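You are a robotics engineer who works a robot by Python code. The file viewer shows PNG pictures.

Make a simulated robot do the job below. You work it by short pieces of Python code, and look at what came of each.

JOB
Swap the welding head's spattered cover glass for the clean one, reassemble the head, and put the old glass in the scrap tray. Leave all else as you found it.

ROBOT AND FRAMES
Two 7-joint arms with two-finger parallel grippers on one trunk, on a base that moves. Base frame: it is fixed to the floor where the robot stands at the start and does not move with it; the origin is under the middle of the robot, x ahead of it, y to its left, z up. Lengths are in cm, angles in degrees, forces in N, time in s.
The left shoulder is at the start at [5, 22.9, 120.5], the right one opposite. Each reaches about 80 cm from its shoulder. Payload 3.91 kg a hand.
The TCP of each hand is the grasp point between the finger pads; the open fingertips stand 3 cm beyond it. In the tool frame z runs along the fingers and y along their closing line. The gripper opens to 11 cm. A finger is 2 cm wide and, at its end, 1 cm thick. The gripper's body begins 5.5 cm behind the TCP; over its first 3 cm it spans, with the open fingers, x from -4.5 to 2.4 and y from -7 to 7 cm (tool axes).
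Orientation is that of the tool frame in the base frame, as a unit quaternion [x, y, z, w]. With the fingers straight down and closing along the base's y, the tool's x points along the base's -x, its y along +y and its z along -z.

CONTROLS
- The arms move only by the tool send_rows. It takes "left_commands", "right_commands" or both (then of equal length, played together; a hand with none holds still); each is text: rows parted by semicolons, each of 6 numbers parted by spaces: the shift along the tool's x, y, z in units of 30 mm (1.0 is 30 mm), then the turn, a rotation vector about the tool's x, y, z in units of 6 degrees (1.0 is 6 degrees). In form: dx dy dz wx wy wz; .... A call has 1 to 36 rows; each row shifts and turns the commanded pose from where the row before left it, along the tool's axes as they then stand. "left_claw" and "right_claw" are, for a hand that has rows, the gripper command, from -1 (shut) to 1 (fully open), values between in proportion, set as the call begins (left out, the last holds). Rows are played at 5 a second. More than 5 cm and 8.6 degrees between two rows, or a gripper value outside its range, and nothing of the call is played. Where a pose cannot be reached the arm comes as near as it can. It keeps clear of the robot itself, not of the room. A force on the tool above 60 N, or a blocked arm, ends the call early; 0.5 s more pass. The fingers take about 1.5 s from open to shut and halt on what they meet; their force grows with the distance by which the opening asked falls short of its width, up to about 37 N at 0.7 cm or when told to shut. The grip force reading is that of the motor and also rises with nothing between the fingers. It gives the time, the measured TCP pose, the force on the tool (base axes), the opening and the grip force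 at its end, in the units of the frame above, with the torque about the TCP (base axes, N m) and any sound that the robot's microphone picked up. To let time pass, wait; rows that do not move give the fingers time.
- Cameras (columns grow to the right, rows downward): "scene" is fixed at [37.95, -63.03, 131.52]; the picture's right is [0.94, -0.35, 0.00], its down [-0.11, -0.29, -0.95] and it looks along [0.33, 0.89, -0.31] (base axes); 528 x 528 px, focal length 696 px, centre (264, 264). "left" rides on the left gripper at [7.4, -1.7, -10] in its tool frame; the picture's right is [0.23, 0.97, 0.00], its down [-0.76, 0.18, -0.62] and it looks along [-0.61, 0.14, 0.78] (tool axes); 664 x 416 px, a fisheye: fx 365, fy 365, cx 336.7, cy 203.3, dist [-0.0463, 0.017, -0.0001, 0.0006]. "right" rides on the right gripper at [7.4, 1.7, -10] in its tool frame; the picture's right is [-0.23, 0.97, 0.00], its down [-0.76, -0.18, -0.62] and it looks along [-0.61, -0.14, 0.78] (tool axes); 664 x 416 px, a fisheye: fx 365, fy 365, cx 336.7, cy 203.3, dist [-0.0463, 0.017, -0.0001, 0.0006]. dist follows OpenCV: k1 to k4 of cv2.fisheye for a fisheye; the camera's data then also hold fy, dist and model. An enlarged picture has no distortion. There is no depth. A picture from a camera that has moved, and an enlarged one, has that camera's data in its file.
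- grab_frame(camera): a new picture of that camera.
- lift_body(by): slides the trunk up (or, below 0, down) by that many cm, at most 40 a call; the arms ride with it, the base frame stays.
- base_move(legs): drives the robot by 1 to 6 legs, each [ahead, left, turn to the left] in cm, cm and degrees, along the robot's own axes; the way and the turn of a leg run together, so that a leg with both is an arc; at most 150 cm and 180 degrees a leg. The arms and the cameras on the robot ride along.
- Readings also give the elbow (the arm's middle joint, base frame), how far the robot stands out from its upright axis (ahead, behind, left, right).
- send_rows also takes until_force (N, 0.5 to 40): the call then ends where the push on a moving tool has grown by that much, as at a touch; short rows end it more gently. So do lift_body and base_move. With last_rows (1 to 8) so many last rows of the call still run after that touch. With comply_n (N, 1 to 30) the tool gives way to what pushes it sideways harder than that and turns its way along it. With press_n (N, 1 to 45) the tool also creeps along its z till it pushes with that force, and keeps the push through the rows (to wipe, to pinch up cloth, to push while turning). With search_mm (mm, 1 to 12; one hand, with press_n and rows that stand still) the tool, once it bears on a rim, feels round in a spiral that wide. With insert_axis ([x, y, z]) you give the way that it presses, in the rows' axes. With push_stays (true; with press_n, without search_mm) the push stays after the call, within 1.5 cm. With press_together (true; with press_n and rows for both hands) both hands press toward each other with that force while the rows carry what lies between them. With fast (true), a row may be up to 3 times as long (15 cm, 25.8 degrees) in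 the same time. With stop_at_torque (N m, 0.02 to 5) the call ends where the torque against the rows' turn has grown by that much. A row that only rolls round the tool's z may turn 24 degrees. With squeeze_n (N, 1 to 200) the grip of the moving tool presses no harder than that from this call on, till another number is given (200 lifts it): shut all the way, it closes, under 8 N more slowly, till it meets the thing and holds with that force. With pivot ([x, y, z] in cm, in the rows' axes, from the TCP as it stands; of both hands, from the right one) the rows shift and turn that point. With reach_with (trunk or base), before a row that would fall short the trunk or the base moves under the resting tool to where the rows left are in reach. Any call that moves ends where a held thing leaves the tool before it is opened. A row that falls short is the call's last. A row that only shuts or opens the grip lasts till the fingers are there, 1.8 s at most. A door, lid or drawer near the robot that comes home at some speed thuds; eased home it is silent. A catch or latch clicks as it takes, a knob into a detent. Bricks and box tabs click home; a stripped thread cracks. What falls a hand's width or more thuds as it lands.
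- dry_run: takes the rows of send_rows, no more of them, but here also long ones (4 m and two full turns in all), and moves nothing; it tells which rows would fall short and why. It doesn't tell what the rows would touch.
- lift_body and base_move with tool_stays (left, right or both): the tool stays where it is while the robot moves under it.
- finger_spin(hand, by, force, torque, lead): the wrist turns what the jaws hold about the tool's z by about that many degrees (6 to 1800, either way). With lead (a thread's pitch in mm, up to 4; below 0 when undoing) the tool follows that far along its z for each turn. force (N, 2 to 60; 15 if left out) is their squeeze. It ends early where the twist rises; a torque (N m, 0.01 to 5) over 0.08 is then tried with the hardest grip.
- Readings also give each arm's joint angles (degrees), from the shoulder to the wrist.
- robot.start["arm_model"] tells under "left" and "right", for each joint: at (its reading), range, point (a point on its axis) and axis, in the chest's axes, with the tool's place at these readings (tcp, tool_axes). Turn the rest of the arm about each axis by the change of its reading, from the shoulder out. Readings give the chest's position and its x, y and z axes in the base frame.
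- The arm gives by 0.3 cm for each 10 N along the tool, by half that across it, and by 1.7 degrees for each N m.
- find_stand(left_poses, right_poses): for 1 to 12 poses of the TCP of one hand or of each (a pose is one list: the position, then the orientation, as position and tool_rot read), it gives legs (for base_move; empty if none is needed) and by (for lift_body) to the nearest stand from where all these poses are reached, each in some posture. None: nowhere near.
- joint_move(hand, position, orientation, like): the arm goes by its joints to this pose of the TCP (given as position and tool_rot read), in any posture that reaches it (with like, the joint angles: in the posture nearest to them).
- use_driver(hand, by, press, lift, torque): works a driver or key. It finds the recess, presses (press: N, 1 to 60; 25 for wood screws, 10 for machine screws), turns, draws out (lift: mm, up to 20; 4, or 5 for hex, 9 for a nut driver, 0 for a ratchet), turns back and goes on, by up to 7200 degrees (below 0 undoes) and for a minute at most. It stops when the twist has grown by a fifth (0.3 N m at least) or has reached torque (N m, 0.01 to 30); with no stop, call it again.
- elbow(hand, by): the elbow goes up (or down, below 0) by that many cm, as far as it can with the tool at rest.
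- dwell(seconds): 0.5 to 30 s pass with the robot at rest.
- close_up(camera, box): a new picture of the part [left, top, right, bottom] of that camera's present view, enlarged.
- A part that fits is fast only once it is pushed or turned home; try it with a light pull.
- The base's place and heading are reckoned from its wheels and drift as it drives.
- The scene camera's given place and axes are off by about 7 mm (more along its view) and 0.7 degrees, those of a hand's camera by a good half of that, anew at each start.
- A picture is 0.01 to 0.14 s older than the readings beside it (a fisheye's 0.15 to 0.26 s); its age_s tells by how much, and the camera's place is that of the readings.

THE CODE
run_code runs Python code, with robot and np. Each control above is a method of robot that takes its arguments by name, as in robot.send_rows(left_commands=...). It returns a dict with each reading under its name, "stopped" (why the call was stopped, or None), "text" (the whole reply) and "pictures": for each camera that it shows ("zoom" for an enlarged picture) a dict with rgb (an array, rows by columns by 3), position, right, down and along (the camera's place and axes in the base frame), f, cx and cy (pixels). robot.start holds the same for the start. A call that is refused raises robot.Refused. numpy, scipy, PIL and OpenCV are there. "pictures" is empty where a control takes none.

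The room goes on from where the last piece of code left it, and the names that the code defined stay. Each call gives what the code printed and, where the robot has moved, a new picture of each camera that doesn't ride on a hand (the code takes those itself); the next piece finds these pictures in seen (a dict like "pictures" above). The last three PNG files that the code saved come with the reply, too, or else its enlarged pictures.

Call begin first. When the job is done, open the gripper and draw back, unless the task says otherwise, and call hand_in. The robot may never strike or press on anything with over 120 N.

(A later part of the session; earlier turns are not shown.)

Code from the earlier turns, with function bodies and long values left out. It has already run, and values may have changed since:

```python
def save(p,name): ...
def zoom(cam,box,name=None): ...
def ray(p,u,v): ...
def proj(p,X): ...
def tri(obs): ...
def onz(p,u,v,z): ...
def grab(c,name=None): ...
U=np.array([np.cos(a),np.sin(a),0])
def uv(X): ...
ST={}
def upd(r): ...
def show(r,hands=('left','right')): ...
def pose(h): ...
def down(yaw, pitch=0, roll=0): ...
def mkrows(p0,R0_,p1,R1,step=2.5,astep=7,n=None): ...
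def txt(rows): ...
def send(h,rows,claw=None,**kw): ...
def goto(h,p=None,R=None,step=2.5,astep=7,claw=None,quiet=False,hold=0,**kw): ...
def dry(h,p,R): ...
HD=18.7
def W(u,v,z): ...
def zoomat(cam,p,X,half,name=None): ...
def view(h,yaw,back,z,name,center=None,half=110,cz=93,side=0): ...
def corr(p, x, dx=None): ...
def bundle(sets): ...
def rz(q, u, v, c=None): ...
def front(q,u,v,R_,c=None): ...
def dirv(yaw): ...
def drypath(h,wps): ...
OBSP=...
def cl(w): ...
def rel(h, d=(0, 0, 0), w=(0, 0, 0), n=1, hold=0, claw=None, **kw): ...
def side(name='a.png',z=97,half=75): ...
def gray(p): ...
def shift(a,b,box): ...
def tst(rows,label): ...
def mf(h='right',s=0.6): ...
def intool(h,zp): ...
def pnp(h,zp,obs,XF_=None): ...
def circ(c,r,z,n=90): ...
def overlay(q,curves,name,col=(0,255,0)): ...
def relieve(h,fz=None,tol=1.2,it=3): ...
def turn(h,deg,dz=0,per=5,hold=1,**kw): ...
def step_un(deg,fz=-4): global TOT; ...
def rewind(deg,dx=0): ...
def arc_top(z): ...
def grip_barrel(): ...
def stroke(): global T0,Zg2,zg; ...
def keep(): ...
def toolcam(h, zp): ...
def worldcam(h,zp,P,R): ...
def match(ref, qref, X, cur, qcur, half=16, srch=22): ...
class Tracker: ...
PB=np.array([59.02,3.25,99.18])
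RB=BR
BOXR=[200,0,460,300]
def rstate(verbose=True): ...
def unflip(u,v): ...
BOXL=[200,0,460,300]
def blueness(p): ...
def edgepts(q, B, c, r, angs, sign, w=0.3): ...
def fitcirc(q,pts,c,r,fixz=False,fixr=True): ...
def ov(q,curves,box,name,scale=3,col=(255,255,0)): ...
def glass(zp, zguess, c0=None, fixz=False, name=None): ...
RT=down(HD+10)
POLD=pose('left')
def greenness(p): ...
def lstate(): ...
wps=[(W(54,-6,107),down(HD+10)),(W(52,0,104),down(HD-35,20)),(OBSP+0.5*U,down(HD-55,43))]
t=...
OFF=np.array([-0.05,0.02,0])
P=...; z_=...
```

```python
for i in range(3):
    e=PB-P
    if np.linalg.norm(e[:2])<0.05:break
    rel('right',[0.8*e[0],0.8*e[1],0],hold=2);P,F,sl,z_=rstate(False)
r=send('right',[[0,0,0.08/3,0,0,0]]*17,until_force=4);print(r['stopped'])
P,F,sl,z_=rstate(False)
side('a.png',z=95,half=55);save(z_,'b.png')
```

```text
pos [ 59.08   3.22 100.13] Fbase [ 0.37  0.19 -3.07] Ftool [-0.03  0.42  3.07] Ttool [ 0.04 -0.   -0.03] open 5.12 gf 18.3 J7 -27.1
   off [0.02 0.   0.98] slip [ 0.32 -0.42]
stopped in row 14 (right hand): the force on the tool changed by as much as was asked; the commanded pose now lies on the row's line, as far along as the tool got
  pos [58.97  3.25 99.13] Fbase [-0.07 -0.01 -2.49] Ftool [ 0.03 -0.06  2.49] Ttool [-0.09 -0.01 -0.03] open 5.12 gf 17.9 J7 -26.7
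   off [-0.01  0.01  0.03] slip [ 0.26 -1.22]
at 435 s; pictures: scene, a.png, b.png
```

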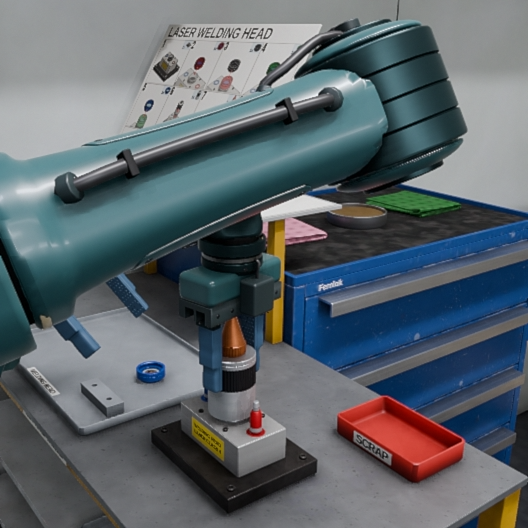

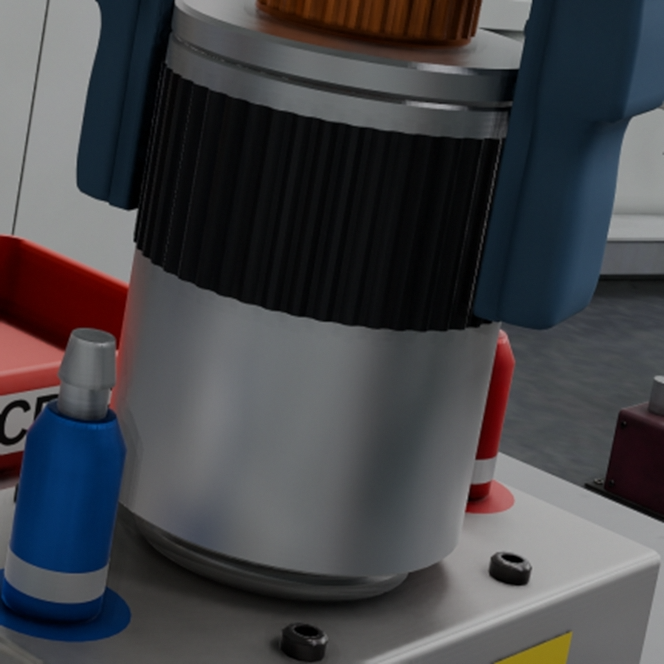

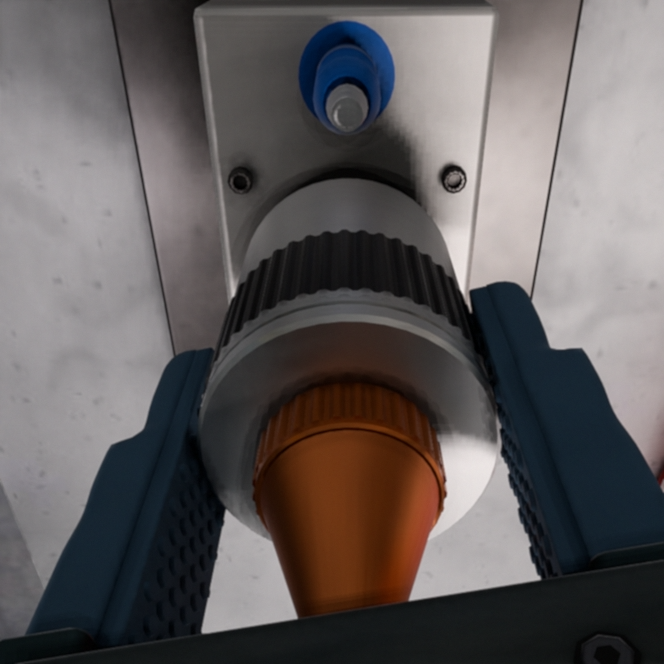

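```python
TIN=0
def step_in(deg,fz=2,tq=0.25):
    global TIN
    F=np.array(ST.get('right_mean force'))
    e=F.copy();e[2]=F[2]-fz
    d=np.clip(e/np.array([45,45,50.]),-0.12,0.12)
    R=pose('right')[1];dt=R.inv().apply(d)/3
    n=int(np.ceil(abs(deg)/7.5));j0=ST['right_joint angles'][6];Ra=R
    if np.linalg.norm(e)>1.5: send('right',[[*dt,0,0,0]])
    r=send('right',[[0,0,0.15*abs(deg)/360/3/n,0,0,deg/6/n]]*n,stop_at_torque=tq)
    if r['stopped']:print('STOP',r['stopped'])
    for l in r['text'].split('\n'):
        if 'sound' in l: print(l)
    F=mf();TIN+=np.degrees((Ra.inv()*pose('right')[1]).as_rotvec())[2];print('   TIN %.0f'%TIN)
    return F,r['stopped']
rel('right',[0,0,-0.13],hold=1);mf()
for i in range(6):
    F,s=step_in(30,fz=3)
    if s or np.linalg.norm(F)>12:break
side('a.png',z=95,half=55);z_=zoom('right',BOXR,'b.png');print(arc_top(z_))
```

```text
pos [58.97  3.25 99.13] Fbase [ 0.05 -0.64  2.26] Ftool [-0.58 -0.29 -2.26] Ttool [-0.05 -0.02  0.01] open 5.12 gf 18.2 J7 -26.7
  pos [58.98  3.25 99.12] Fbase [ 0.17 -0.13 -0.07] Ftool [-0.13  0.17  0.07] Ttool [-0.02 -0.01  0.05] open 5.12 gf 18.3 J7 2.9
   TIN 30
  pos [58.98  3.25 99.1 ] Fbase [0.78 0.13 3.43] Ftool [ 0.5   0.61 -3.43] Ttool [ 0.02  0.01 -0.02] open 5.12 gf 17.5 J7 32.0
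   TIN 60
  pos [58.99  3.24 99.09] Fbase [-1.86  0.74  2.65] Ftool [-1.23 -1.59 -2.65] Ttool [ 0.01 -0.   -0.04] open 5.12 gf 17.9 J7 61.0
   TIN 90
  pos [58.99  3.24 99.08] Fbase [ 1.11 -0.05 -0.17] Ftool [1.11 0.06 0.17] Ttool [0.05 0.02 0.04] open 5.12 gf 18.2 J7 89.4
   TIN 120
  pos [59.1   3.16 99.12] Fbase [ 0.1  -0.42 -0.05] Ftool [0.29 0.32 0.05] Ttool [0.   0.01 0.  ] open 5.12 gf 18.2 J7 117.2
   TIN 150
  pos [59.09  3.16 99.1 ] Fbase [0.17 0.19 3.43] Ftool [-0.07 -0.25 -3.43] Ttool [-0.02  0.01 -0.02] open 5.12 gf 17.9 J7 144.7
   TIN 180
230.5
at 447 s; pictures: scene, a.png, b.png
```

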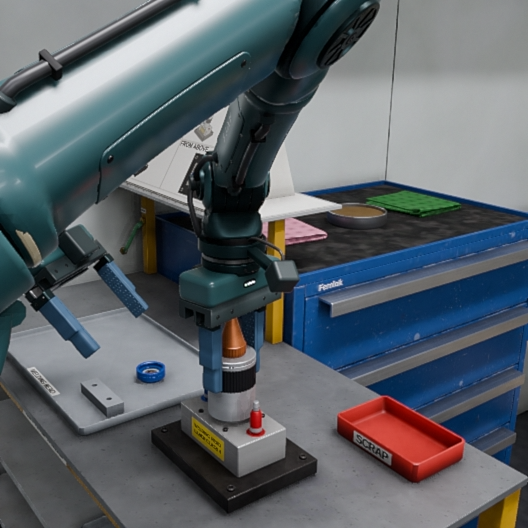

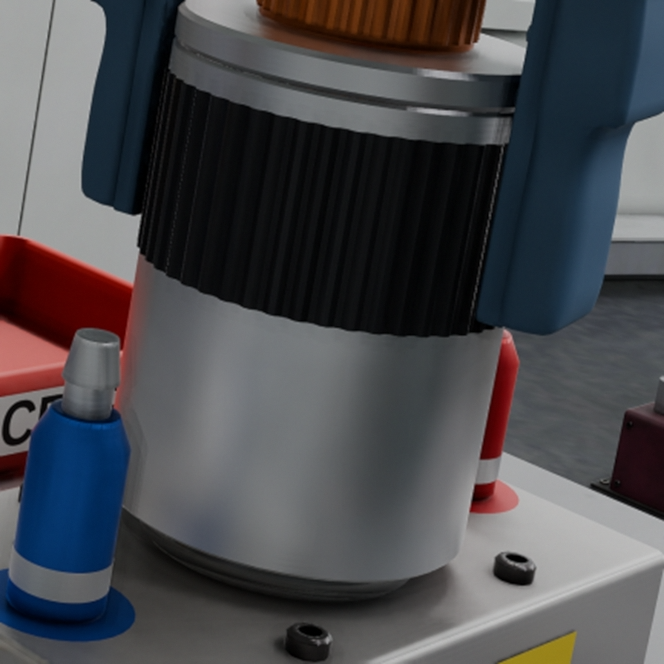

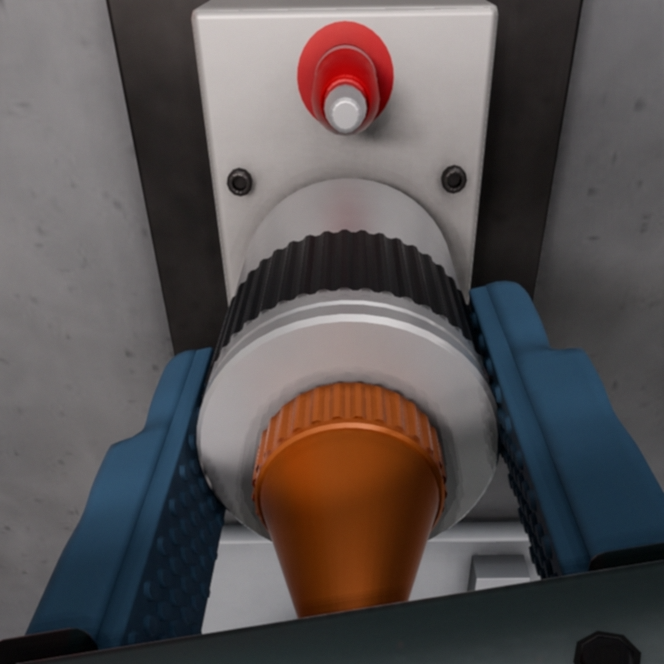

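```python
rel('right',[0,0,0.3],n=2,hold=1);F=mf();print(ST['right_elbow'],ST['right_joint angles'])
def regrip_in():
    relieve('right',fz=0,tol=1.8)
    send('right',[[0]*6]*4,claw=cl(6.4))
    deg=-(ST['right_joint angles'][6]+148);n=int(np.ceil(abs(deg)/15))
    dz=99.3-pose('right')[0][2]
    r=send('right',[[0,0,-(0.6+dz)/3,0,0,0]]+[[0,0,0,0,0,deg/6/n]]*n+[[0]*6]*2+[[0,0,0.3/3,0,0,0]]*2+[[0]*6]*2)
    if r['stopped']:print('STOP',r['stopped']);return False
    mf()
    rise=0.45-0.15*TIN/360
    for i in range(3):
        tg=221+20*(99.25-(pose('right')[0][2]-rise))
        a_=arc_top(zoom('right',BOXR));print('  arc',a_,tg)
        if abs(a_-tg)<=2.5:break
        send('right',[[np.clip(-(a_-tg)/47,-0.25,0.25)/3,0,0,0,0,0]]+[[0]*6]*2)
    send('right',[[0]*6]*7,claw=-1,squeeze_n=10);relieve('right',tol=1.8,it=2)
    send('right',[[0]*6]*5,claw=-1,squeeze_n=20);mf()
    return True
if F[2]<-4.5 and regrip_in():
    for i in range(10):
        F,s=step_in(30,fz=1.5)
        if s or np.linalg.norm(F)>12 or ST['right_joint angles'][6]>138:break
side('a.png',z=95,half=55);z_=zoom('right',BOXR,'b.png');print(arc_top(z_),ST['right_elbow'],ST['right_joint angles'])
```

```text
pos [59.09  3.16 99.11] Fbase [ 0.14  0.45 -5.45] Ftool [-0.32 -0.35  5.45] Ttool [ 0.04 -0.    0.08] open 5.12 gf 17.8 J7 144.6
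[55.28, -21.3, 134.55] [120.0, 0.3, -132.4, 91.0, -52.7, 53.8, 144.6]
  pos [59.09  3.16 99.11] Fbase [-0.69 -0.11 -6.3 ] Ftool [-0.26  0.65  6.3 ] Ttool [0.07 0.   0.05] open 5.12 gf 18.4 J7 144.6
  pos [59.09  3.16 99.11] Fbase [ 1.79 -1.69 -0.54] Ftool [ 2.37 -0.68  0.54] Ttool [-0.05  0.01  0.  ] open 5.12 gf 17.9 J7 144.6
  pos [59.09  3.15 99.11] Fbase [-0.73  2.17 -0.55] Ftool [-2.24 -0.48  0.55] Ttool [0.03 0.07 0.07] open 5.12 gf 18.8 J7 144.5
  pos [59.09  3.16 99.1 ] Fbase [-0.12  0.08  0.  ] Ftool [-0.13  0.06  0.  ] Ttool [-0.03  0.02  0.03] open 5.12 gf 18.0 J7 144.5
  pos [58.88  3.22 99.31] Fbase [ 0.04  0.13 -0.61] Ftool [-0.13  0.05  0.61] Ttool [-0.03  0.01  0.  ] open 6.37 gf 0.0 J7 -137.4
  arc 224.5 227.29703897039462
  arc 229.5 225.69703897039466
  arc 228.5 225.69703897039466
  pos [58.99  3.27 99.33] Fbase [-0.71  0.97 -0.1 ] Ftool [-0.34  1.15  0.1 ] Ttool [-0.01  0.01  0.  ] open 5.11 gf 7.5 J7 -137.4
  pos [58.99  3.27 99.33] Fbase [-0.05 -0.16  0.06] Ftool [ 0.16 -0.06 -0.06] Ttool [-0.02  0.01 -0.03] open 5.06 gf 18.0 J7 -137.4
  pos [59.    3.27 99.31] Fbase [-0.32 -3.11  0.35] Ftool [ 1.51 -2.74 -0.36] Ttool [-0.   -0.02 -0.01] open 5.06 gf 18.1 J7 -107.6
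   TIN 210
  pos [59.    3.26 99.3 ] Fbase [-2.43  0.25  0.06] Ftool [ 2.44 -0.04 -0.06] Ttool [ 0.02 -0.02 -0.03] open 5.06 gf 17.9 J7 -77.9
   TIN 240
  pos [58.99  3.26 99.29] Fbase [ 0.28 -0.38  4.57] Ftool [-0.45 -0.12 -4.57] Ttool [ 0.04  0.04 -0.07] open 5.06 gf 18.2 J7 -47.9
   TIN 270
  pos [58.99  3.26 99.28] Fbase [ 0.25 -0.17  0.51] Ftool [-0.25  0.17 -0.51] Ttool [-0.04 -0.01  0.01] open 5.06 gf 18.3 J7 -18.6
   TIN 300
  pos [58.99  3.21 99.15] Fbase [-0.16  0.15  0.08] Ftool [ 0.13 -0.18 -0.08] Ttool [-0.03 -0.01  0.03] open 5.06 gf 18.1 J7 10.9
   TIN 330
  pos [58.98  3.21 99.14] Fbase [ 2.03 -1.28 -0.01] Ftool [0.2  2.39 0.01] Ttool [ 0.02  0.02 -0.05] open 5.06 gf 17.5 J7 40.0
   TIN 360
  pos [58.98  3.21 99.13] Fbase [-2.58  0.27 -0.01] Ftool [-2.27 -1.26  0.01] Ttool [ 0.05  0.02 -0.05] open 5.06 gf 17.8 J7 68.5
   TIN 390
  pos [58.98  3.22 99.11] Fbase [ 2.36 -0.6   0.38] Ftool [ 2.42  0.29 -0.38] Ttool [-0.   -0.01 -0.01] open 5.06 gf 17.8 J7 97.5
   TIN 420
  pos [58.99  3.22 99.1 ] Fbase [-2.74  1.15 -0.06] Ftool [-2.88  0.74  0.07] Ttool [ 0.11  0.01 -0.01] open 5.06 gf 18.1 J7 125.4
   TIN 450
  pos [58.94  3.25 99.19] Fbase [-1.46 -0.66 -3.37] Ftool [0.05 1.59 3.37] Ttool [ 0.04 -0.01  0.06] open 5.06 gf 17.7 J7 151.9
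   TIN 480
224.5 [55.5, -21.41, 134.79] [120.3, 0.4, -132.3, 91.0, -52.3, 54.0, 151.9]
at 487 s; pictures: scene, a.png, b.png
```

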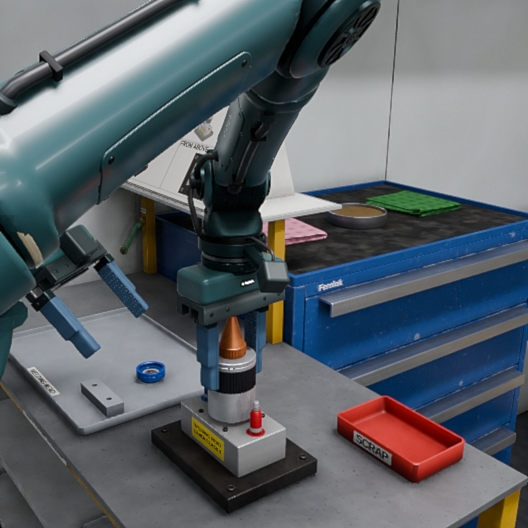

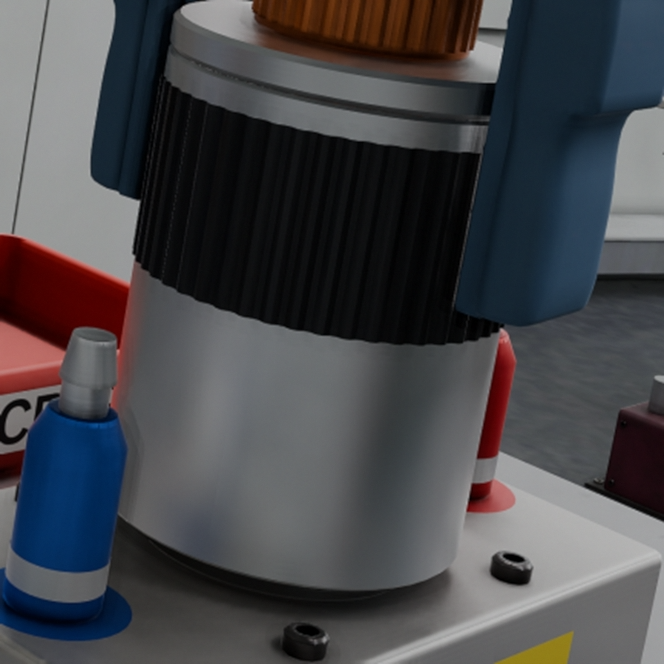

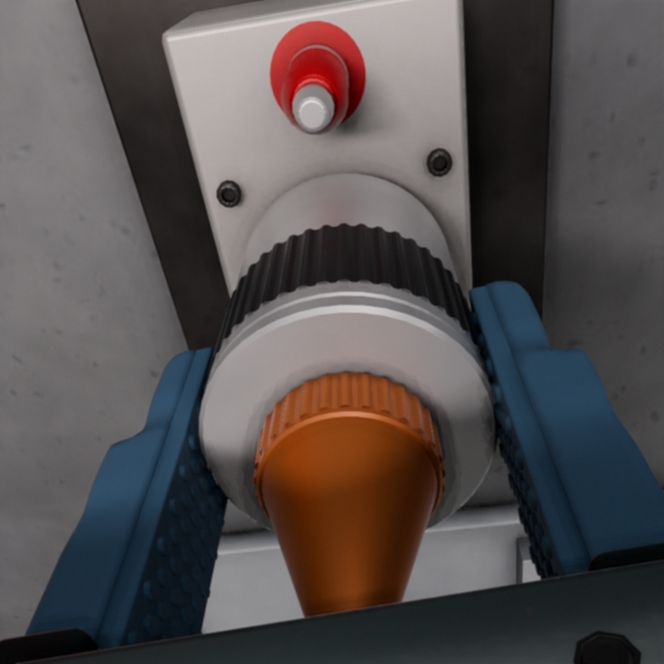

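```python
def stroke_in(limit):
    if not regrip_in():return
    for i in range(10):
        F,s=step_in(30,fz=1.5)
        if s or np.linalg.norm(F)>12 or ST['right_joint angles'][6]>138 or TIN>=limit-1:break
stroke_in(780)
side('a.png',z=95,half=55);z_=zoom('right',BOXR,'b.png');print(arc_top(z_),ST['right_elbow'],ST['right_joint angles'])
```

```text
pos [58.94  3.25 99.19] Fbase [-1.62 -0.55 -3.16] Ftool [-0.12  1.7   3.16] Ttool [0.01 0.03 0.01] open 5.06 gf 17.6 J7 151.9
  pos [58.94  3.25 99.19] Fbase [ 1.29 -1.62 -0.05] Ftool [ 2.   -0.55  0.04] Ttool [0.03 0.   0.03] open 5.06 gf 18.5 J7 151.9
  pos [58.94  3.25 99.19] Fbase [-0.01 -0.67  0.53] Ftool [ 0.61  0.27 -0.53] Ttool [ 0.04  0.02 -0.  ] open 5.06 gf 18.0 J7 151.8
  pos [58.97  3.1  99.43] Fbase [-0.18  0.04 -0.13] Ftool [0.08 0.17 0.13] Ttool [-0.03 -0.   -0.03] open 6.38 gf 0.2 J7 -136.8
  arc 224.5 222.39938830494856
  pos [58.96  3.1  99.43] Fbase [-0.23  0.   -0.09] Ftool [0.14 0.18 0.09] Ttool [0.01 0.02 0.01] open 5.17 gf 8.7 J7 -136.8
  pos [58.96  3.1  99.43] Fbase [ 0.05  0.34 -0.28] Ftool [-0.3   0.17  0.28] Ttool [-0.    0.   -0.02] open 5.16 gf 18.2 J7 -136.8
  pos [58.93  3.13 99.42] Fbase [1.33 2.47 2.44] Ftool [-2.19  1.77 -2.43] Ttool [ 0.02  0.04 -0.09] open 5.16 gf 18.1 J7 -106.9
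   TIN 510
  pos [58.92  3.31 99.34] Fbase [0.25 0.68 0.36] Ftool [-0.16  0.71 -0.36] Ttool [-0.01  0.    0.03] open 5.16 gf 17.9 J7 -77.5
   TIN 540
  pos [58.93  3.35 99.33] Fbase [-1.11  3.33  1.93] Ftool [ 2.9   1.98 -1.93] Ttool [ 0.12 -0.05 -0.07] open 5.16 gf 17.7 J7 -47.6
   TIN 570
  pos [58.96  3.22 99.36] Fbase [1.13 2.28 2.23] Ftool [ 1.67  1.92 -2.23] Ttool [ 0.05  0.01 -0.05] open 5.16 gf 18.2 J7 -18.1
   TIN 600
  pos [59.    3.23 99.35] Fbase [ 0.32 -0.55  0.21] Ftool [-0.51  0.39 -0.21] Ttool [ 0.02 -0.    0.05] open 5.16 gf 18.7 J7 11.0
   TIN 630
  pos [59.    3.21 99.44] Fbase [ 2.42 -0.8   0.25] Ftool [ 0.83  2.41 -0.24] Ttool [ 0.02 -0.   -0.02] open 5.16 gf 18.5 J7 40.5
   TIN 660
  pos [59.03  3.18 99.43] Fbase [ 0.63 -0.12  0.15] Ftool [ 0.53  0.36 -0.15] Ttool [-0.03 -0.01  0.05] open 5.16 gf 17.9 J7 69.1
   TIN 690
  pos [59.01  3.18 99.29] Fbase [-0.33 -0.16 -0.12] Ftool [-0.31  0.2   0.12] Ttool [0.02 0.02 0.07] open 5.16 gf 18.3 J7 97.9
   TIN 720
  pos [58.99  3.14 99.28] Fbase [-1.66 -2.98  0.41] Ftool [ 0.48  3.38 -0.4 ] Ttool [ 0.05  0.01 -0.06] open 5.16 gf 17.9 J7 125.7
   TIN 750
  pos [58.98  3.04 99.32] Fbase [0.09 0.18 0.04] Ftool [-0.13 -0.15 -0.04] Ttool [-0.02 -0.03  0.09] open 5.16 gf 17.6 J7 153.3
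   TIN 780
224.5 [55.59, -22.06, 134.45] [119.0, 1.7, -130.3, 91.0, -54.9, 55.7, 153.3]
at 524 s; pictures: scene, a.png, b.png
```

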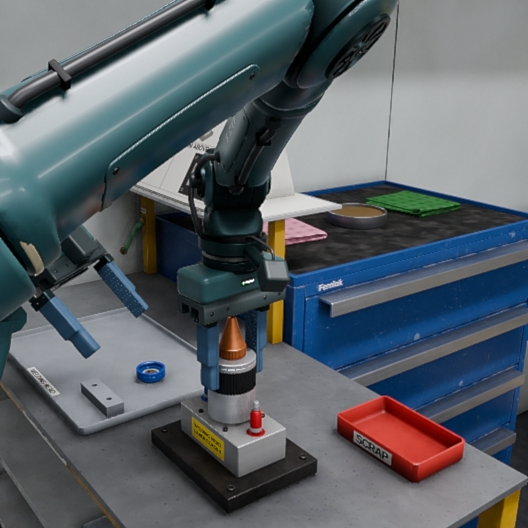

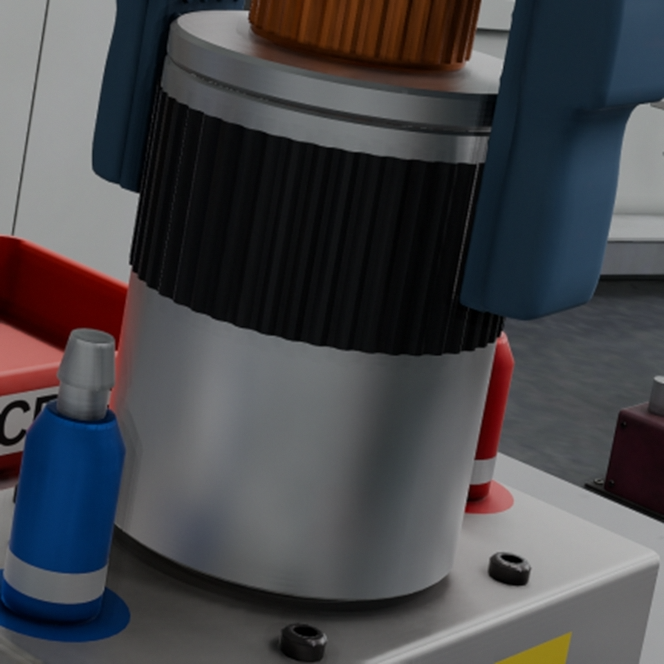

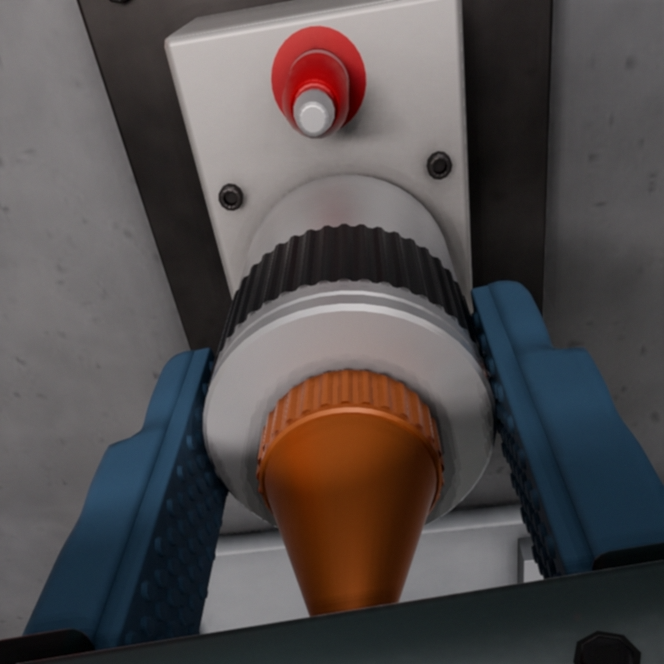

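```python
stroke_in(1020)
side('a.png',z=95,half=55);z_=zoom('right',BOXR,'b.png');print(arc_top(z_),ST['right_elbow'],ST['right_joint angles'])
```

```text
pos [58.98  3.04 99.32] Fbase [-0.12 -0.01  0.06] Ftool [-0.04  0.11 -0.06] Ttool [-0.02  0.    0.04] open 5.16 gf 18.3 J7 153.3
  pos [58.99  3.23 99.09] Fbase [ 0.17 -0.06 -0.32] Ftool [-0.05 -0.17  0.32] Ttool [-0.02  0.02 -0.01] open 6.36 gf 0.0 J7 -138.3
  arc 226.5 226.70126638229226
  pos [59.01  3.21 99.09] Fbase [ 2.47 -1.29 -0.07] Ftool [-0.41 -2.76  0.07] Ttool [-0.02  0.02  0.02] open 5.17 gf 10.6 J7 -138.2
  pos [59.02  3.21 99.09] Fbase [-2.76  0.84 -0.32] Ftool [0.93 2.73 0.32] Ttool [ 0.01  0.01 -0.01] open 5.17 gf 11.0 J7 -138.4
  pos [59.02  3.21 99.09] Fbase [ 0.23  2.68 -2.65] Ftool [-2.31  1.39  2.64] Ttool [-0.01  0.02 -0.03] open 5.17 gf 10.9 J7 -138.2
  pos [59.02  3.21 99.09] Fbase [-0.91  0.   -3.25] Ftool [0.52 0.74 3.25] Ttool [ 0.01 -0.01 -0.03] open 5.17 gf 18.0 J7 -138.3
  pos [59.01  3.22 99.08] Fbase [-0.36  0.08 -2.5 ] Ftool [0.29 0.22 2.5 ] Ttool [-0.03 -0.03  0.06] open 5.17 gf 17.9 J7 -108.7
   TIN 810
  pos [59.01  3.23 99.06] Fbase [-0.38 -0.04 -0.06] Ftool [ 0.37 -0.08  0.06] Ttool [-0.01 -0.02  0.04] open 5.17 gf 18.6 J7 -78.7
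   TIN 840
  pos [59.01  3.24 99.05] Fbase [ 2.26 -0.89  0.03] Ftool [-2.35  0.6  -0.03] Ttool [ 0.01  0.02 -0.05] open 5.17 gf 18.6 J7 -49.1
   TIN 870
  pos [59.02  3.24 99.04] Fbase [1.28 2.81 0.12] Ftool [ 2.04  2.32 -0.11] Ttool [-0.02 -0.01 -0.05] open 5.17 gf 18.7 J7 -19.4
   TIN 900
  pos [59.03  3.25 99.03] Fbase [-2.33  1.   -0.07] Ftool [ 0.75 -2.42  0.08] Ttool [-0.01  0.01 -0.03] open 5.17 gf 18.7 J7 10.1
   TIN 930
  pos [58.89  3.27 98.99] Fbase [ 1.64 -0.25  2.76] Ftool [ 0.77  1.47 -2.76] Ttool [ 0.   -0.05 -0.06] open 5.17 gf 17.9 J7 40.0
   TIN 960
  pos [58.9   3.26 98.98] Fbase [ 0.47 -0.69  3.51] Ftool [ 0.17  0.82 -3.51] Ttool [ 0.01 -0.04 -0.02] open 5.17 gf 17.9 J7 68.8
   TIN 990
  pos [58.9   3.26 98.97] Fbase [-0.34 -2.91  0.57] Ftool [-0.03  2.93 -0.57] Ttool [ 0.02  0.02 -0.02] open 5.17 gf 18.1 J7 97.9
   TIN 1020
226.5 [57.94, -24.03, 130.64] [111.0, 6.8, -120.4, 90.9, -67.3, 63.8, 97.9]
at 557 s; pictures: scene, a.png, b.png
```

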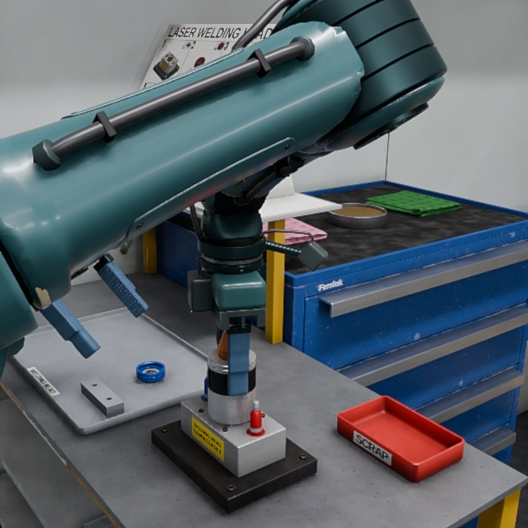

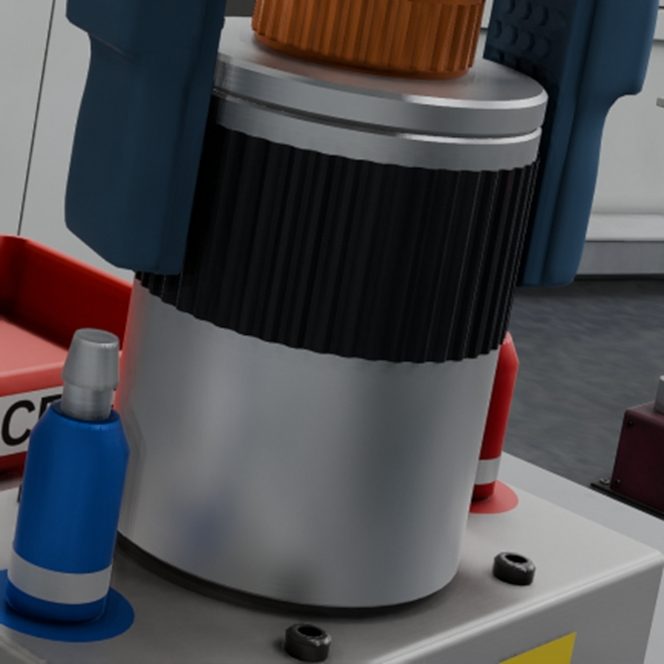

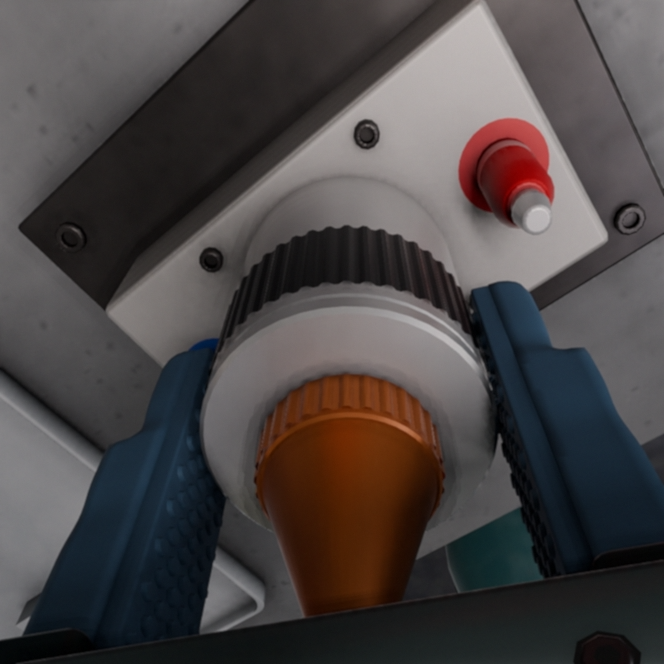

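```python
relieve('right',fz=0,tol=1.8,it=2)
send('right',[[0]*6]*4,claw=cl(6.4))
r=send('right',[[0,0,-0.8/3,0,0,0]]+[[0,0,0,0,0,-2.5]]*11+[[0]*6]*2+[[0,0,0.3/3,0,0,0]]*2+[[0]*6]*2);mf()
for i in range(3):
    tg=221+20*(99.25-pose('right')[0][2]);a_=arc_top(zoom('right',BOXR));print('  arc',a_,tg)
    if abs(a_-tg)<=2.5:break
    send('right',[[np.clip(-(a_-tg)/47,-0.25,0.25)/3,0,0,0,0,0]]+[[0]*6]*2)
send('right',[[0]*6]*7,claw=-1,squeeze_n=10);relieve('right',tol=1.8,it=2)
send('right',[[0]*6]*5,claw=-1,squeeze_n=30);relieve('right',fz=0,tol=2,it=2)
Zt0=zoom('right',BOXR)
def tz():
    return pose('right')[1].inv().apply(ST['right_wrist_torque'])[2]
def tstep(deg,tq):
    global TIN
    j0=ST['right_joint angles'][6];Ra=pose('right')[1]
    r=turn('right',deg,dz=0.15*deg/360,per=1.5 if deg<8 else 3,hold=0,stop_at_torque=tq);mf(s=0.5)
    TIN+=np.degrees((Ra.inv()*pose('right')[1]).as_rotvec())[2];print('   TIN %.1f'%TIN,'Tz %.2f'%tz());return r
for i in range(16):
    r=tstep(15 if i<1 else 5,0.2)
    if r['stopped'] or tz()<-0.15:break
```

```text
pos [58.9   3.26 98.97] Fbase [ 0.52 -2.76  0.97] Ftool [ 0.81  2.69 -0.97] Ttool [ 0.04  0.05 -0.05] open 5.17 gf 18.2 J7 97.9
  pos [58.9   3.25 98.97] Fbase [0.28 0.   0.01] Ftool [ 0.28 -0.03 -0.01] Ttool [0.02 0.02 0.06] open 5.17 gf 18.4 J7 97.9
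  pos [59.01  3.23 99.2 ] Fbase [0.01 0.31 0.16] Ftool [ 0.1   0.29 -0.16] Ttool [-0.02  0.02  0.03] open 6.36 gf 0.1 J7 -63.9
  arc 219.5 221.99999999999994
  pos [59.03  3.26 99.2 ] Fbase [ 0.67  1.14 -0.17] Ftool [-0.22  1.3   0.17] Ttool [0.04 0.04 0.01] open 5.12 gf 8.7 J7 -63.9
  pos [59.03  3.26 99.2 ] Fbase [1.3  3.08 0.  ] Ftool [-0.13  3.34  0.01] Ttool [0.01 0.04 0.  ] open 5.08 gf 29.4 J7 -63.9
  pos [59.03  3.26 99.2 ] Fbase [-0.92 -2.56  0.52] Ftool [-0.04 -2.72 -0.53] Ttool [-0.05 -0.    0.03] open 5.08 gf 29.0 J7 -64.0
  pos [59.03  3.26 99.2 ] Fbase [-0.03 -0.26 -0.12] Ftool [-0.06 -0.25  0.12] Ttool [0.02 0.02 0.02] open 5.08 gf 29.4 J7 -63.9
  pos [59.03  3.25 99.19] Fbase [-0.19 -0.1  -0.36] Ftool [ 0.09 -0.19  0.36] Ttool [-0.01 -0.02  0.02] open 5.08 gf 29.0 J7 -48.9
   TIN 1035.1 Tz 0.02
  pos [59.03  3.24 99.19] Fbase [-0.3   0.23  0.08] Ftool [ 0.38 -0.02 -0.08] Ttool [ 0.02 -0.03 -0.02] open 5.08 gf 29.4 J7 -44.2
   TIN 1039.9 Tz -0.02
  pos [59.02  3.24 99.19] Fbase [-1.08 -3.57  0.45] Ftool [-1.8  -3.26 -0.45] Ttool [-0.01 -0.03 -0.04] open 5.08 gf 28.7 J7 -39.1
   TIN 1045.0 Tz -0.04
  pos [59.02  3.24 99.19] Fbase [-0.68 -3.32  0.12] Ftool [-2.14 -2.63 -0.12] Ttool [-0.04  0.   -0.03] open 5.08 gf 29.2 J7 -34.2
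   TIN 1049.9 Tz -0.03
  pos [59.02  3.23 99.18] Fbase [ 0.3   0.22 -0.14] Ftool [0.01 0.37 0.14] Ttool [ 0.01  0.01 -0.13] open 5.08 gf 28.8 J7 -29.5
   TIN 1055.0 Tz -0.13
  pos [59.02  3.23 99.18] Fbase [-2.08  1.37 -0.18] Ftool [ 2.21 -1.14  0.19] Ttool [-0.02  0.02 -0.17] open 5.08 gf 29.2 J7 -24.6
   TIN 1059.9 Tz -0.17
at 581 s; pictures: scene, 824_zoom.png, 833_zoom.png
```

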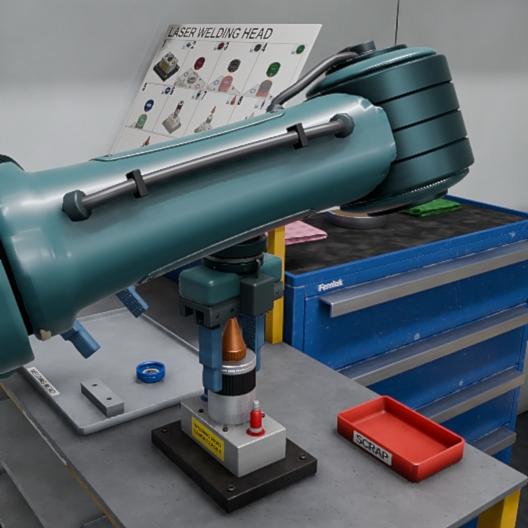

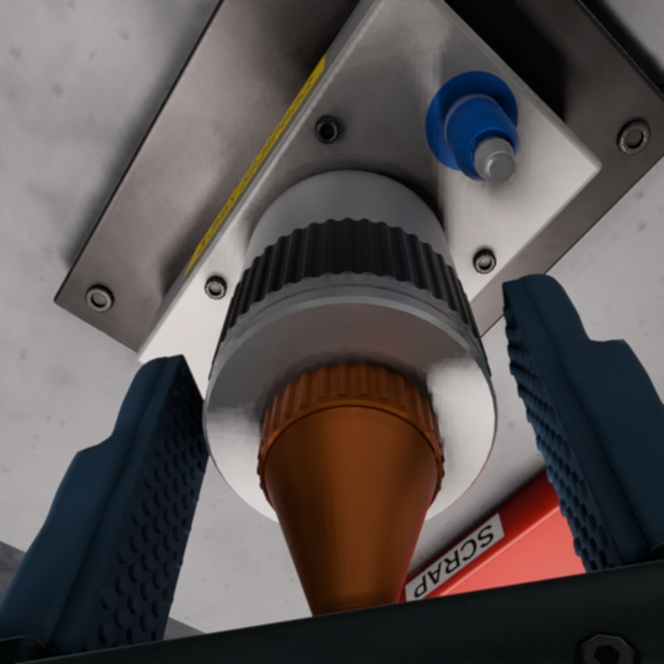

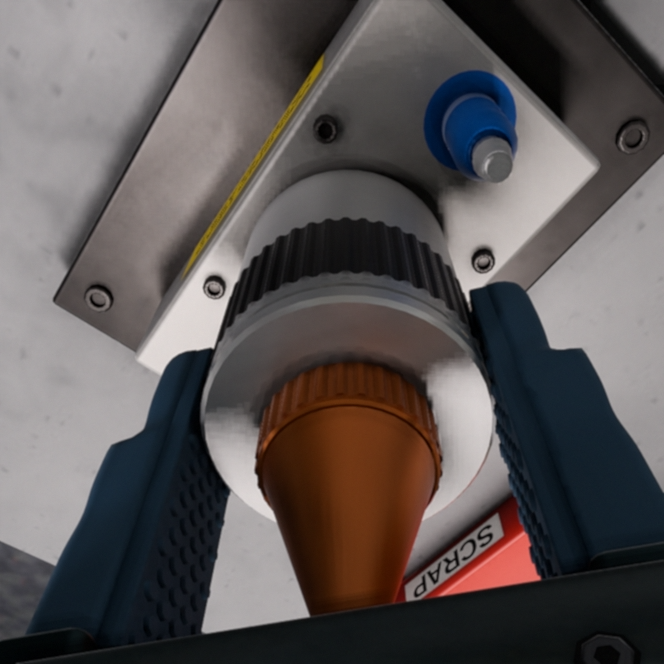

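```python
for i in range(20):
    r=tstep(3 if TIN<1072 else 1.5,0.25)
    if r['stopped'] or tz()<-0.62:break
z_=zoom('right',BOXR,'b.png');side('a.png',z=95,half=55)
```

```text
pos [59.01  3.23 99.18] Fbase [-2.62  1.05  0.43] Ftool [ 2.12 -1.87 -0.43] Ttool [-0.02  0.   -0.22] open 5.08 gf 29.2 J7 -22.0
   TIN 1062.6 Tz -0.22
  pos [59.01  3.23 99.18] Fbase [-0.16  0.68 -0.03] Ftool [0.69 0.13 0.03] Ttool [ 0.01  0.01 -0.23] open 5.08 gf 28.8 J7 -18.9
   TIN 1065.6 Tz -0.23
  pos [59.01  3.22 99.18] Fbase [ 0.91  3.13 -0.19] Ftool [2.6  1.97 0.21] Ttool [ 0.03 -0.03 -0.29] open 5.08 gf 29.2 J7 -16.1
   TIN 1068.4 Tz -0.29
  pos [59.    3.23 99.18] Fbase [0.35 0.35 0.3 ] Ftool [ 0.23  0.44 -0.3 ] Ttool [ 0.04  0.   -0.39] open 5.08 gf 29.1 J7 -13.3
   TIN 1071.2 Tz -0.39
  pos [59.    3.22 99.18] Fbase [1.03 3.04 0.34] Ftool [ 2.67  1.79 -0.33] Ttool [ 0.01 -0.05 -0.41] open 5.08 gf 29.2 J7 -10.3
   TIN 1074.1 Tz -0.41
  pos [59.    3.23 99.18] Fbase [0.65 0.79 0.34] Ftool [ 0.62  0.81 -0.34] Ttool [-0.14  0.06 -0.34] open 5.08 gf 29.7 J7 -8.6
   TIN 1076.0 Tz -0.34
  pos [59.    3.23 99.18] Fbase [-1.94  1.39 -0.15] Ftool [ 1.76 -1.61  0.15] Ttool [ 0.01  0.02 -0.42] open 5.08 gf 29.1 J7 -7.3
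   TIN 1077.3 Tz -0.42
  pos [59.    3.23 99.18] Fbase [-2.42  1.06  0.08] Ftool [ 1.48 -2.19 -0.07] Ttool [-0.01  0.04 -0.38] open 5.08 gf 28.9 J7 -5.9
   TIN 1078.8 Tz -0.38
  pos [59.    3.23 99.18] Fbase [-0.3   0.71 -0.14] Ftool [ 0.75 -0.19  0.14] Ttool [-0.02 -0.01 -0.38] open 5.08 gf 28.9 J7 -4.3
   TIN 1080.3 Tz -0.38
STOP stopped in row 1 (right hand): the torque grew by the amount asked; the commanded pose is now the measured one
  pos [58.99  3.25 99.17] Fbase [-0.27  0.73  0.21] Ftool [ 0.76 -0.16 -0.21] Ttool [0.02 0.01 0.09] open 5.08 gf 29.4 J7 -3.6
   TIN 1081.0 Tz 0.09
at 592 s; pictures: scene, b.png, a.png
```

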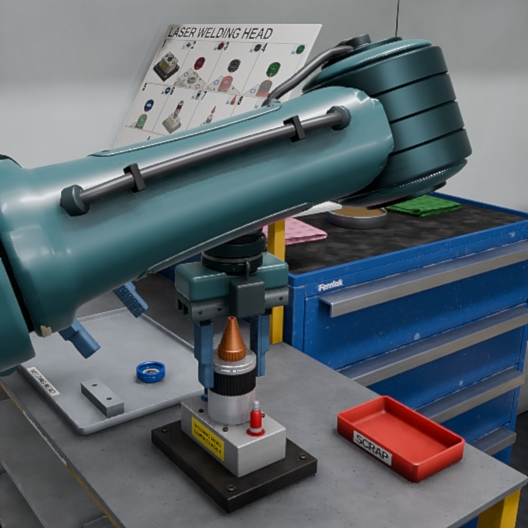

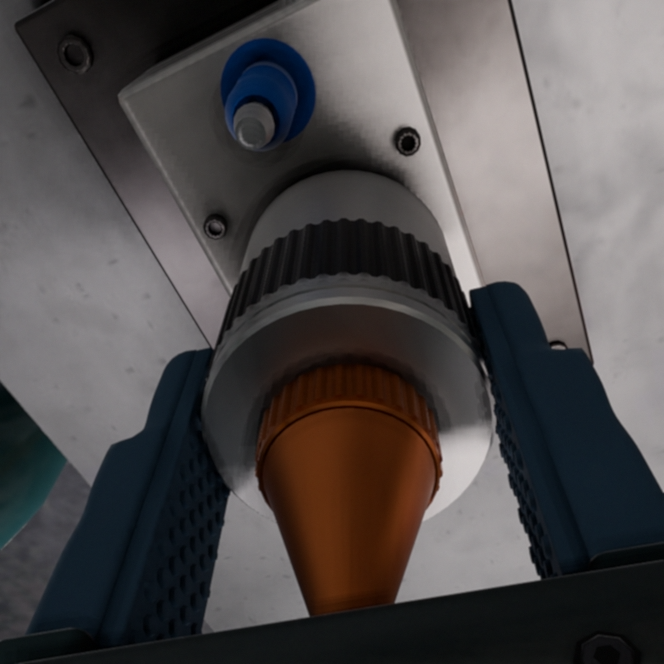

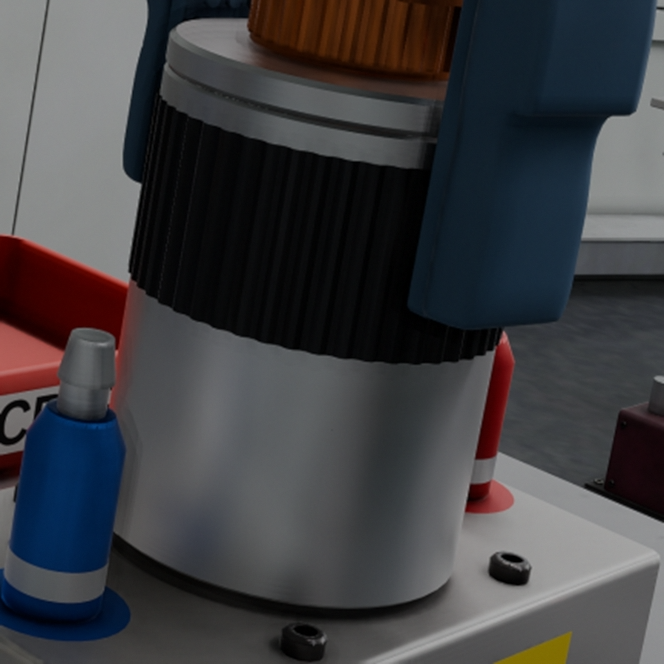

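```python
for i in range(4):
    r=turn('right',0.6,per=0.3,hold=1);mf(s=0.5)
    if tz()<-0.58:break
Tfin=tz()
r=turn('right',0.9*1.7*Tfin,per=0.5,hold=1);mf(s=0.5)
relieve('right',fz=0,tol=1.8,it=1)
send('right',[[0]*6]*5,claw=cl(7.5));mf()
r=send('right',[[0,0,-0.8/3,0,0,0]]*4+[[0,0,-1.6/3,0,0,0]]*6,until_force=5);print(r['stopped']);mf()
ZS2=zoom('scene',[140,310,340,510],'a.png');side('b.png',z=96,half=75)
```

```text
pos [58.99  3.25 99.17] Fbase [-0.02  0.01  0.43] Ftool [ 0.01 -0.02 -0.43] Ttool [0.03 0.02 0.01] open 5.08 gf 28.9 J7 -3.6
  pos [58.99  3.25 99.18] Fbase [ 1.87  2.66 -0.01] Ftool [2.37 2.23 0.01] Ttool [-0.02  0.02 -0.51] open 5.08 gf 29.3 J7 -3.5
  pos [58.99  3.25 99.18] Fbase [2.29 2.66 0.  ] Ftool [2.31 2.65 0.  ] Ttool [-0.    0.02 -0.75] open 5.08 gf 29.0 J7 -3.4
  pos [58.99  3.25 99.17] Fbase [0.4  0.18 0.2 ] Ftool [ 0.12  0.42 -0.2 ] Ttool [-0.04  0.01 -0.28] open 5.08 gf 29.3 J7 -3.5
  pos [58.99  3.25 99.17] Fbase [0.69 0.21 0.09] Ftool [ 0.11  0.71 -0.09] Ttool [-0.01  0.01 -0.28] open 5.08 gf 29.1 J7 -3.5
  pos [58.91  3.2  99.2 ] Fbase [0.29 0.04 0.04] Ftool [-0.    0.29 -0.04] Ttool [-0.01  0.03  0.01] open 7.47 gf 0.0 J7 -3.3
None
  pos [ 58.96   3.06 111.88] Fbase [ 0.09  0.01 -0.01] Ftool [-0.    0.09  0.01] Ttool [0.03 0.01 0.02] open 7.47 gf 0.0 J7 -6.8
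at 606 s; pictures: scene, a.png, b.png
```

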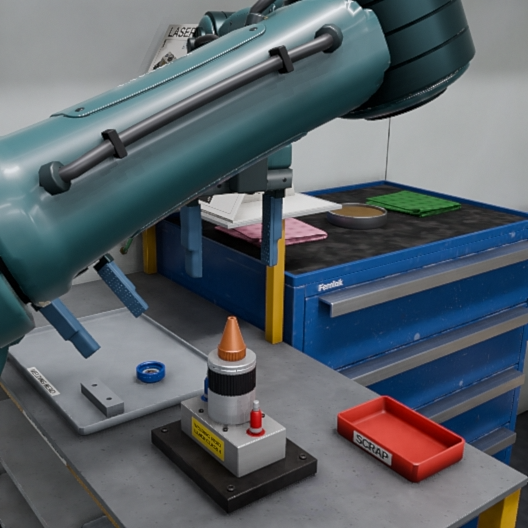

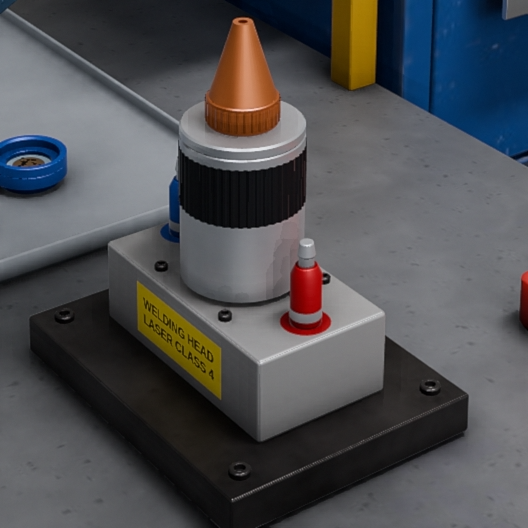

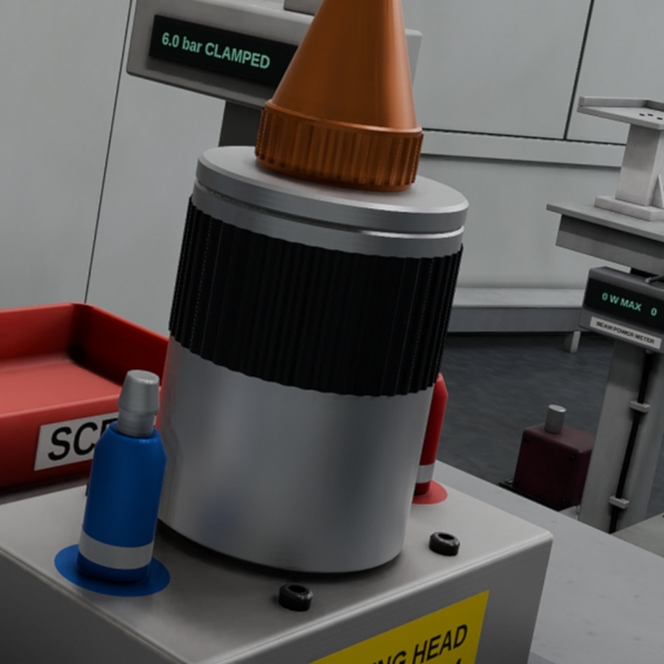

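```python
wpr=[(W(52,-24,114),down(HD-50)),(W(47,-31,114),down(HD-20))]
t=drypath('right',wpr);print(t)
if t.startswith('every'):
    for w in wpr:goto('right',*w)
    print(uv(np.array(ST['right_elbow'])))
wps=[(W(53,3,102),down(HD-30,18)),(POLD[0]+[0,0,8],RT),(POLD[0]+[0,0,3.5],RT)]
t=drypath('left',wps);print(t)
if t.startswith('every'):
    goto('left',*wps[0],claw=cl(5.8))
    for w in wps[1:]:goto('left',*w,step=1.8)
    mf('left');z_=zoom('left',BOXL,'a.png')
```

```text
every row is in reach
t 608.2 stopped: None
  right [56.99, -6.72, 114.2] q [0.273, 0.962, 0.001, -0.002] F [-1.0, 0.2, -0.1] T [0.02, 0.05, 0.0] open 7.47 gf 0.1 J [114.9, 30.4, -95.3, 107.9, -67.2, 90.6, -52.8]
   err [0.14 0.23 0.2 ] [ 0.17  0.19 -0.39]
t 609.7 stopped: None
  right [54.27, -15.41, 113.99] q [0.01, 1.0, -0.002, 0.001] F [-0.6, -0.4, -0.8] T [0.01, 0.0, -0.04] open 7.47 gf 0.1 J [113.2, 46.9, -89.8, 124.2, -67.1, 95.3, -81.6]
   err [ 0.04 -0.26 -0.01] [-0.23 -0.11  0.15]
[ 39.6  -60.09 129.55]
every row is in reach
t 611.3 stopped: None
  left [49.42, 19.01, 102.22] q [0.094, 0.984, -0.011, 0.154] F [-0.8, 0.8, -0.1] T [-0.01, -0.04, 0.01] open 8.62 gf 0.0 J [109.3, 57.6, -112.3, 128.5, -97.8, 65.7, -137.7]
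   err [-0.13 -0.05  0.22] [0.46 0.16 0.45]
t 613.3 stopped: None
  left [54.11, 24.78, 97.97] q [-0.243, 0.97, -0.005, -0.001] F [0.1, 0.1, 0.5] T [-0.03, -0.01, -0.03] open 5.9 gf 0.1 J [103.0, 46.9, -114.0, 101.5, -83.6, 74.0, -119.0]
   err [ 0.    0.05 -0.05] [-0.58 -0.03 -0.57]
t 614.8 stopped: None
  left [54.4, 24.73, 93.47] q [-0.248, 0.969, 0.001, 0.0] F [0.5, -0.5, 0.2] T [0.02, 0.02, -0.02] open 5.96 gf 0.1 J [99.7, 44.5, -117.9, 99.6, -86.4, 68.3, -117.6]
   err [ 0.29  0.   -0.05] [0.11 0.03 0.01]
  pos [54.4  24.73 93.47] Fbase [ 0.2  -0.14  0.01] Ftool [-0.11 -0.22 -0.01] Ttool [ 0.04  0.03 -0.01] open 5.87 gf 0.2 J7 -117.6
at 615 s; pictures: scene, a.png
```

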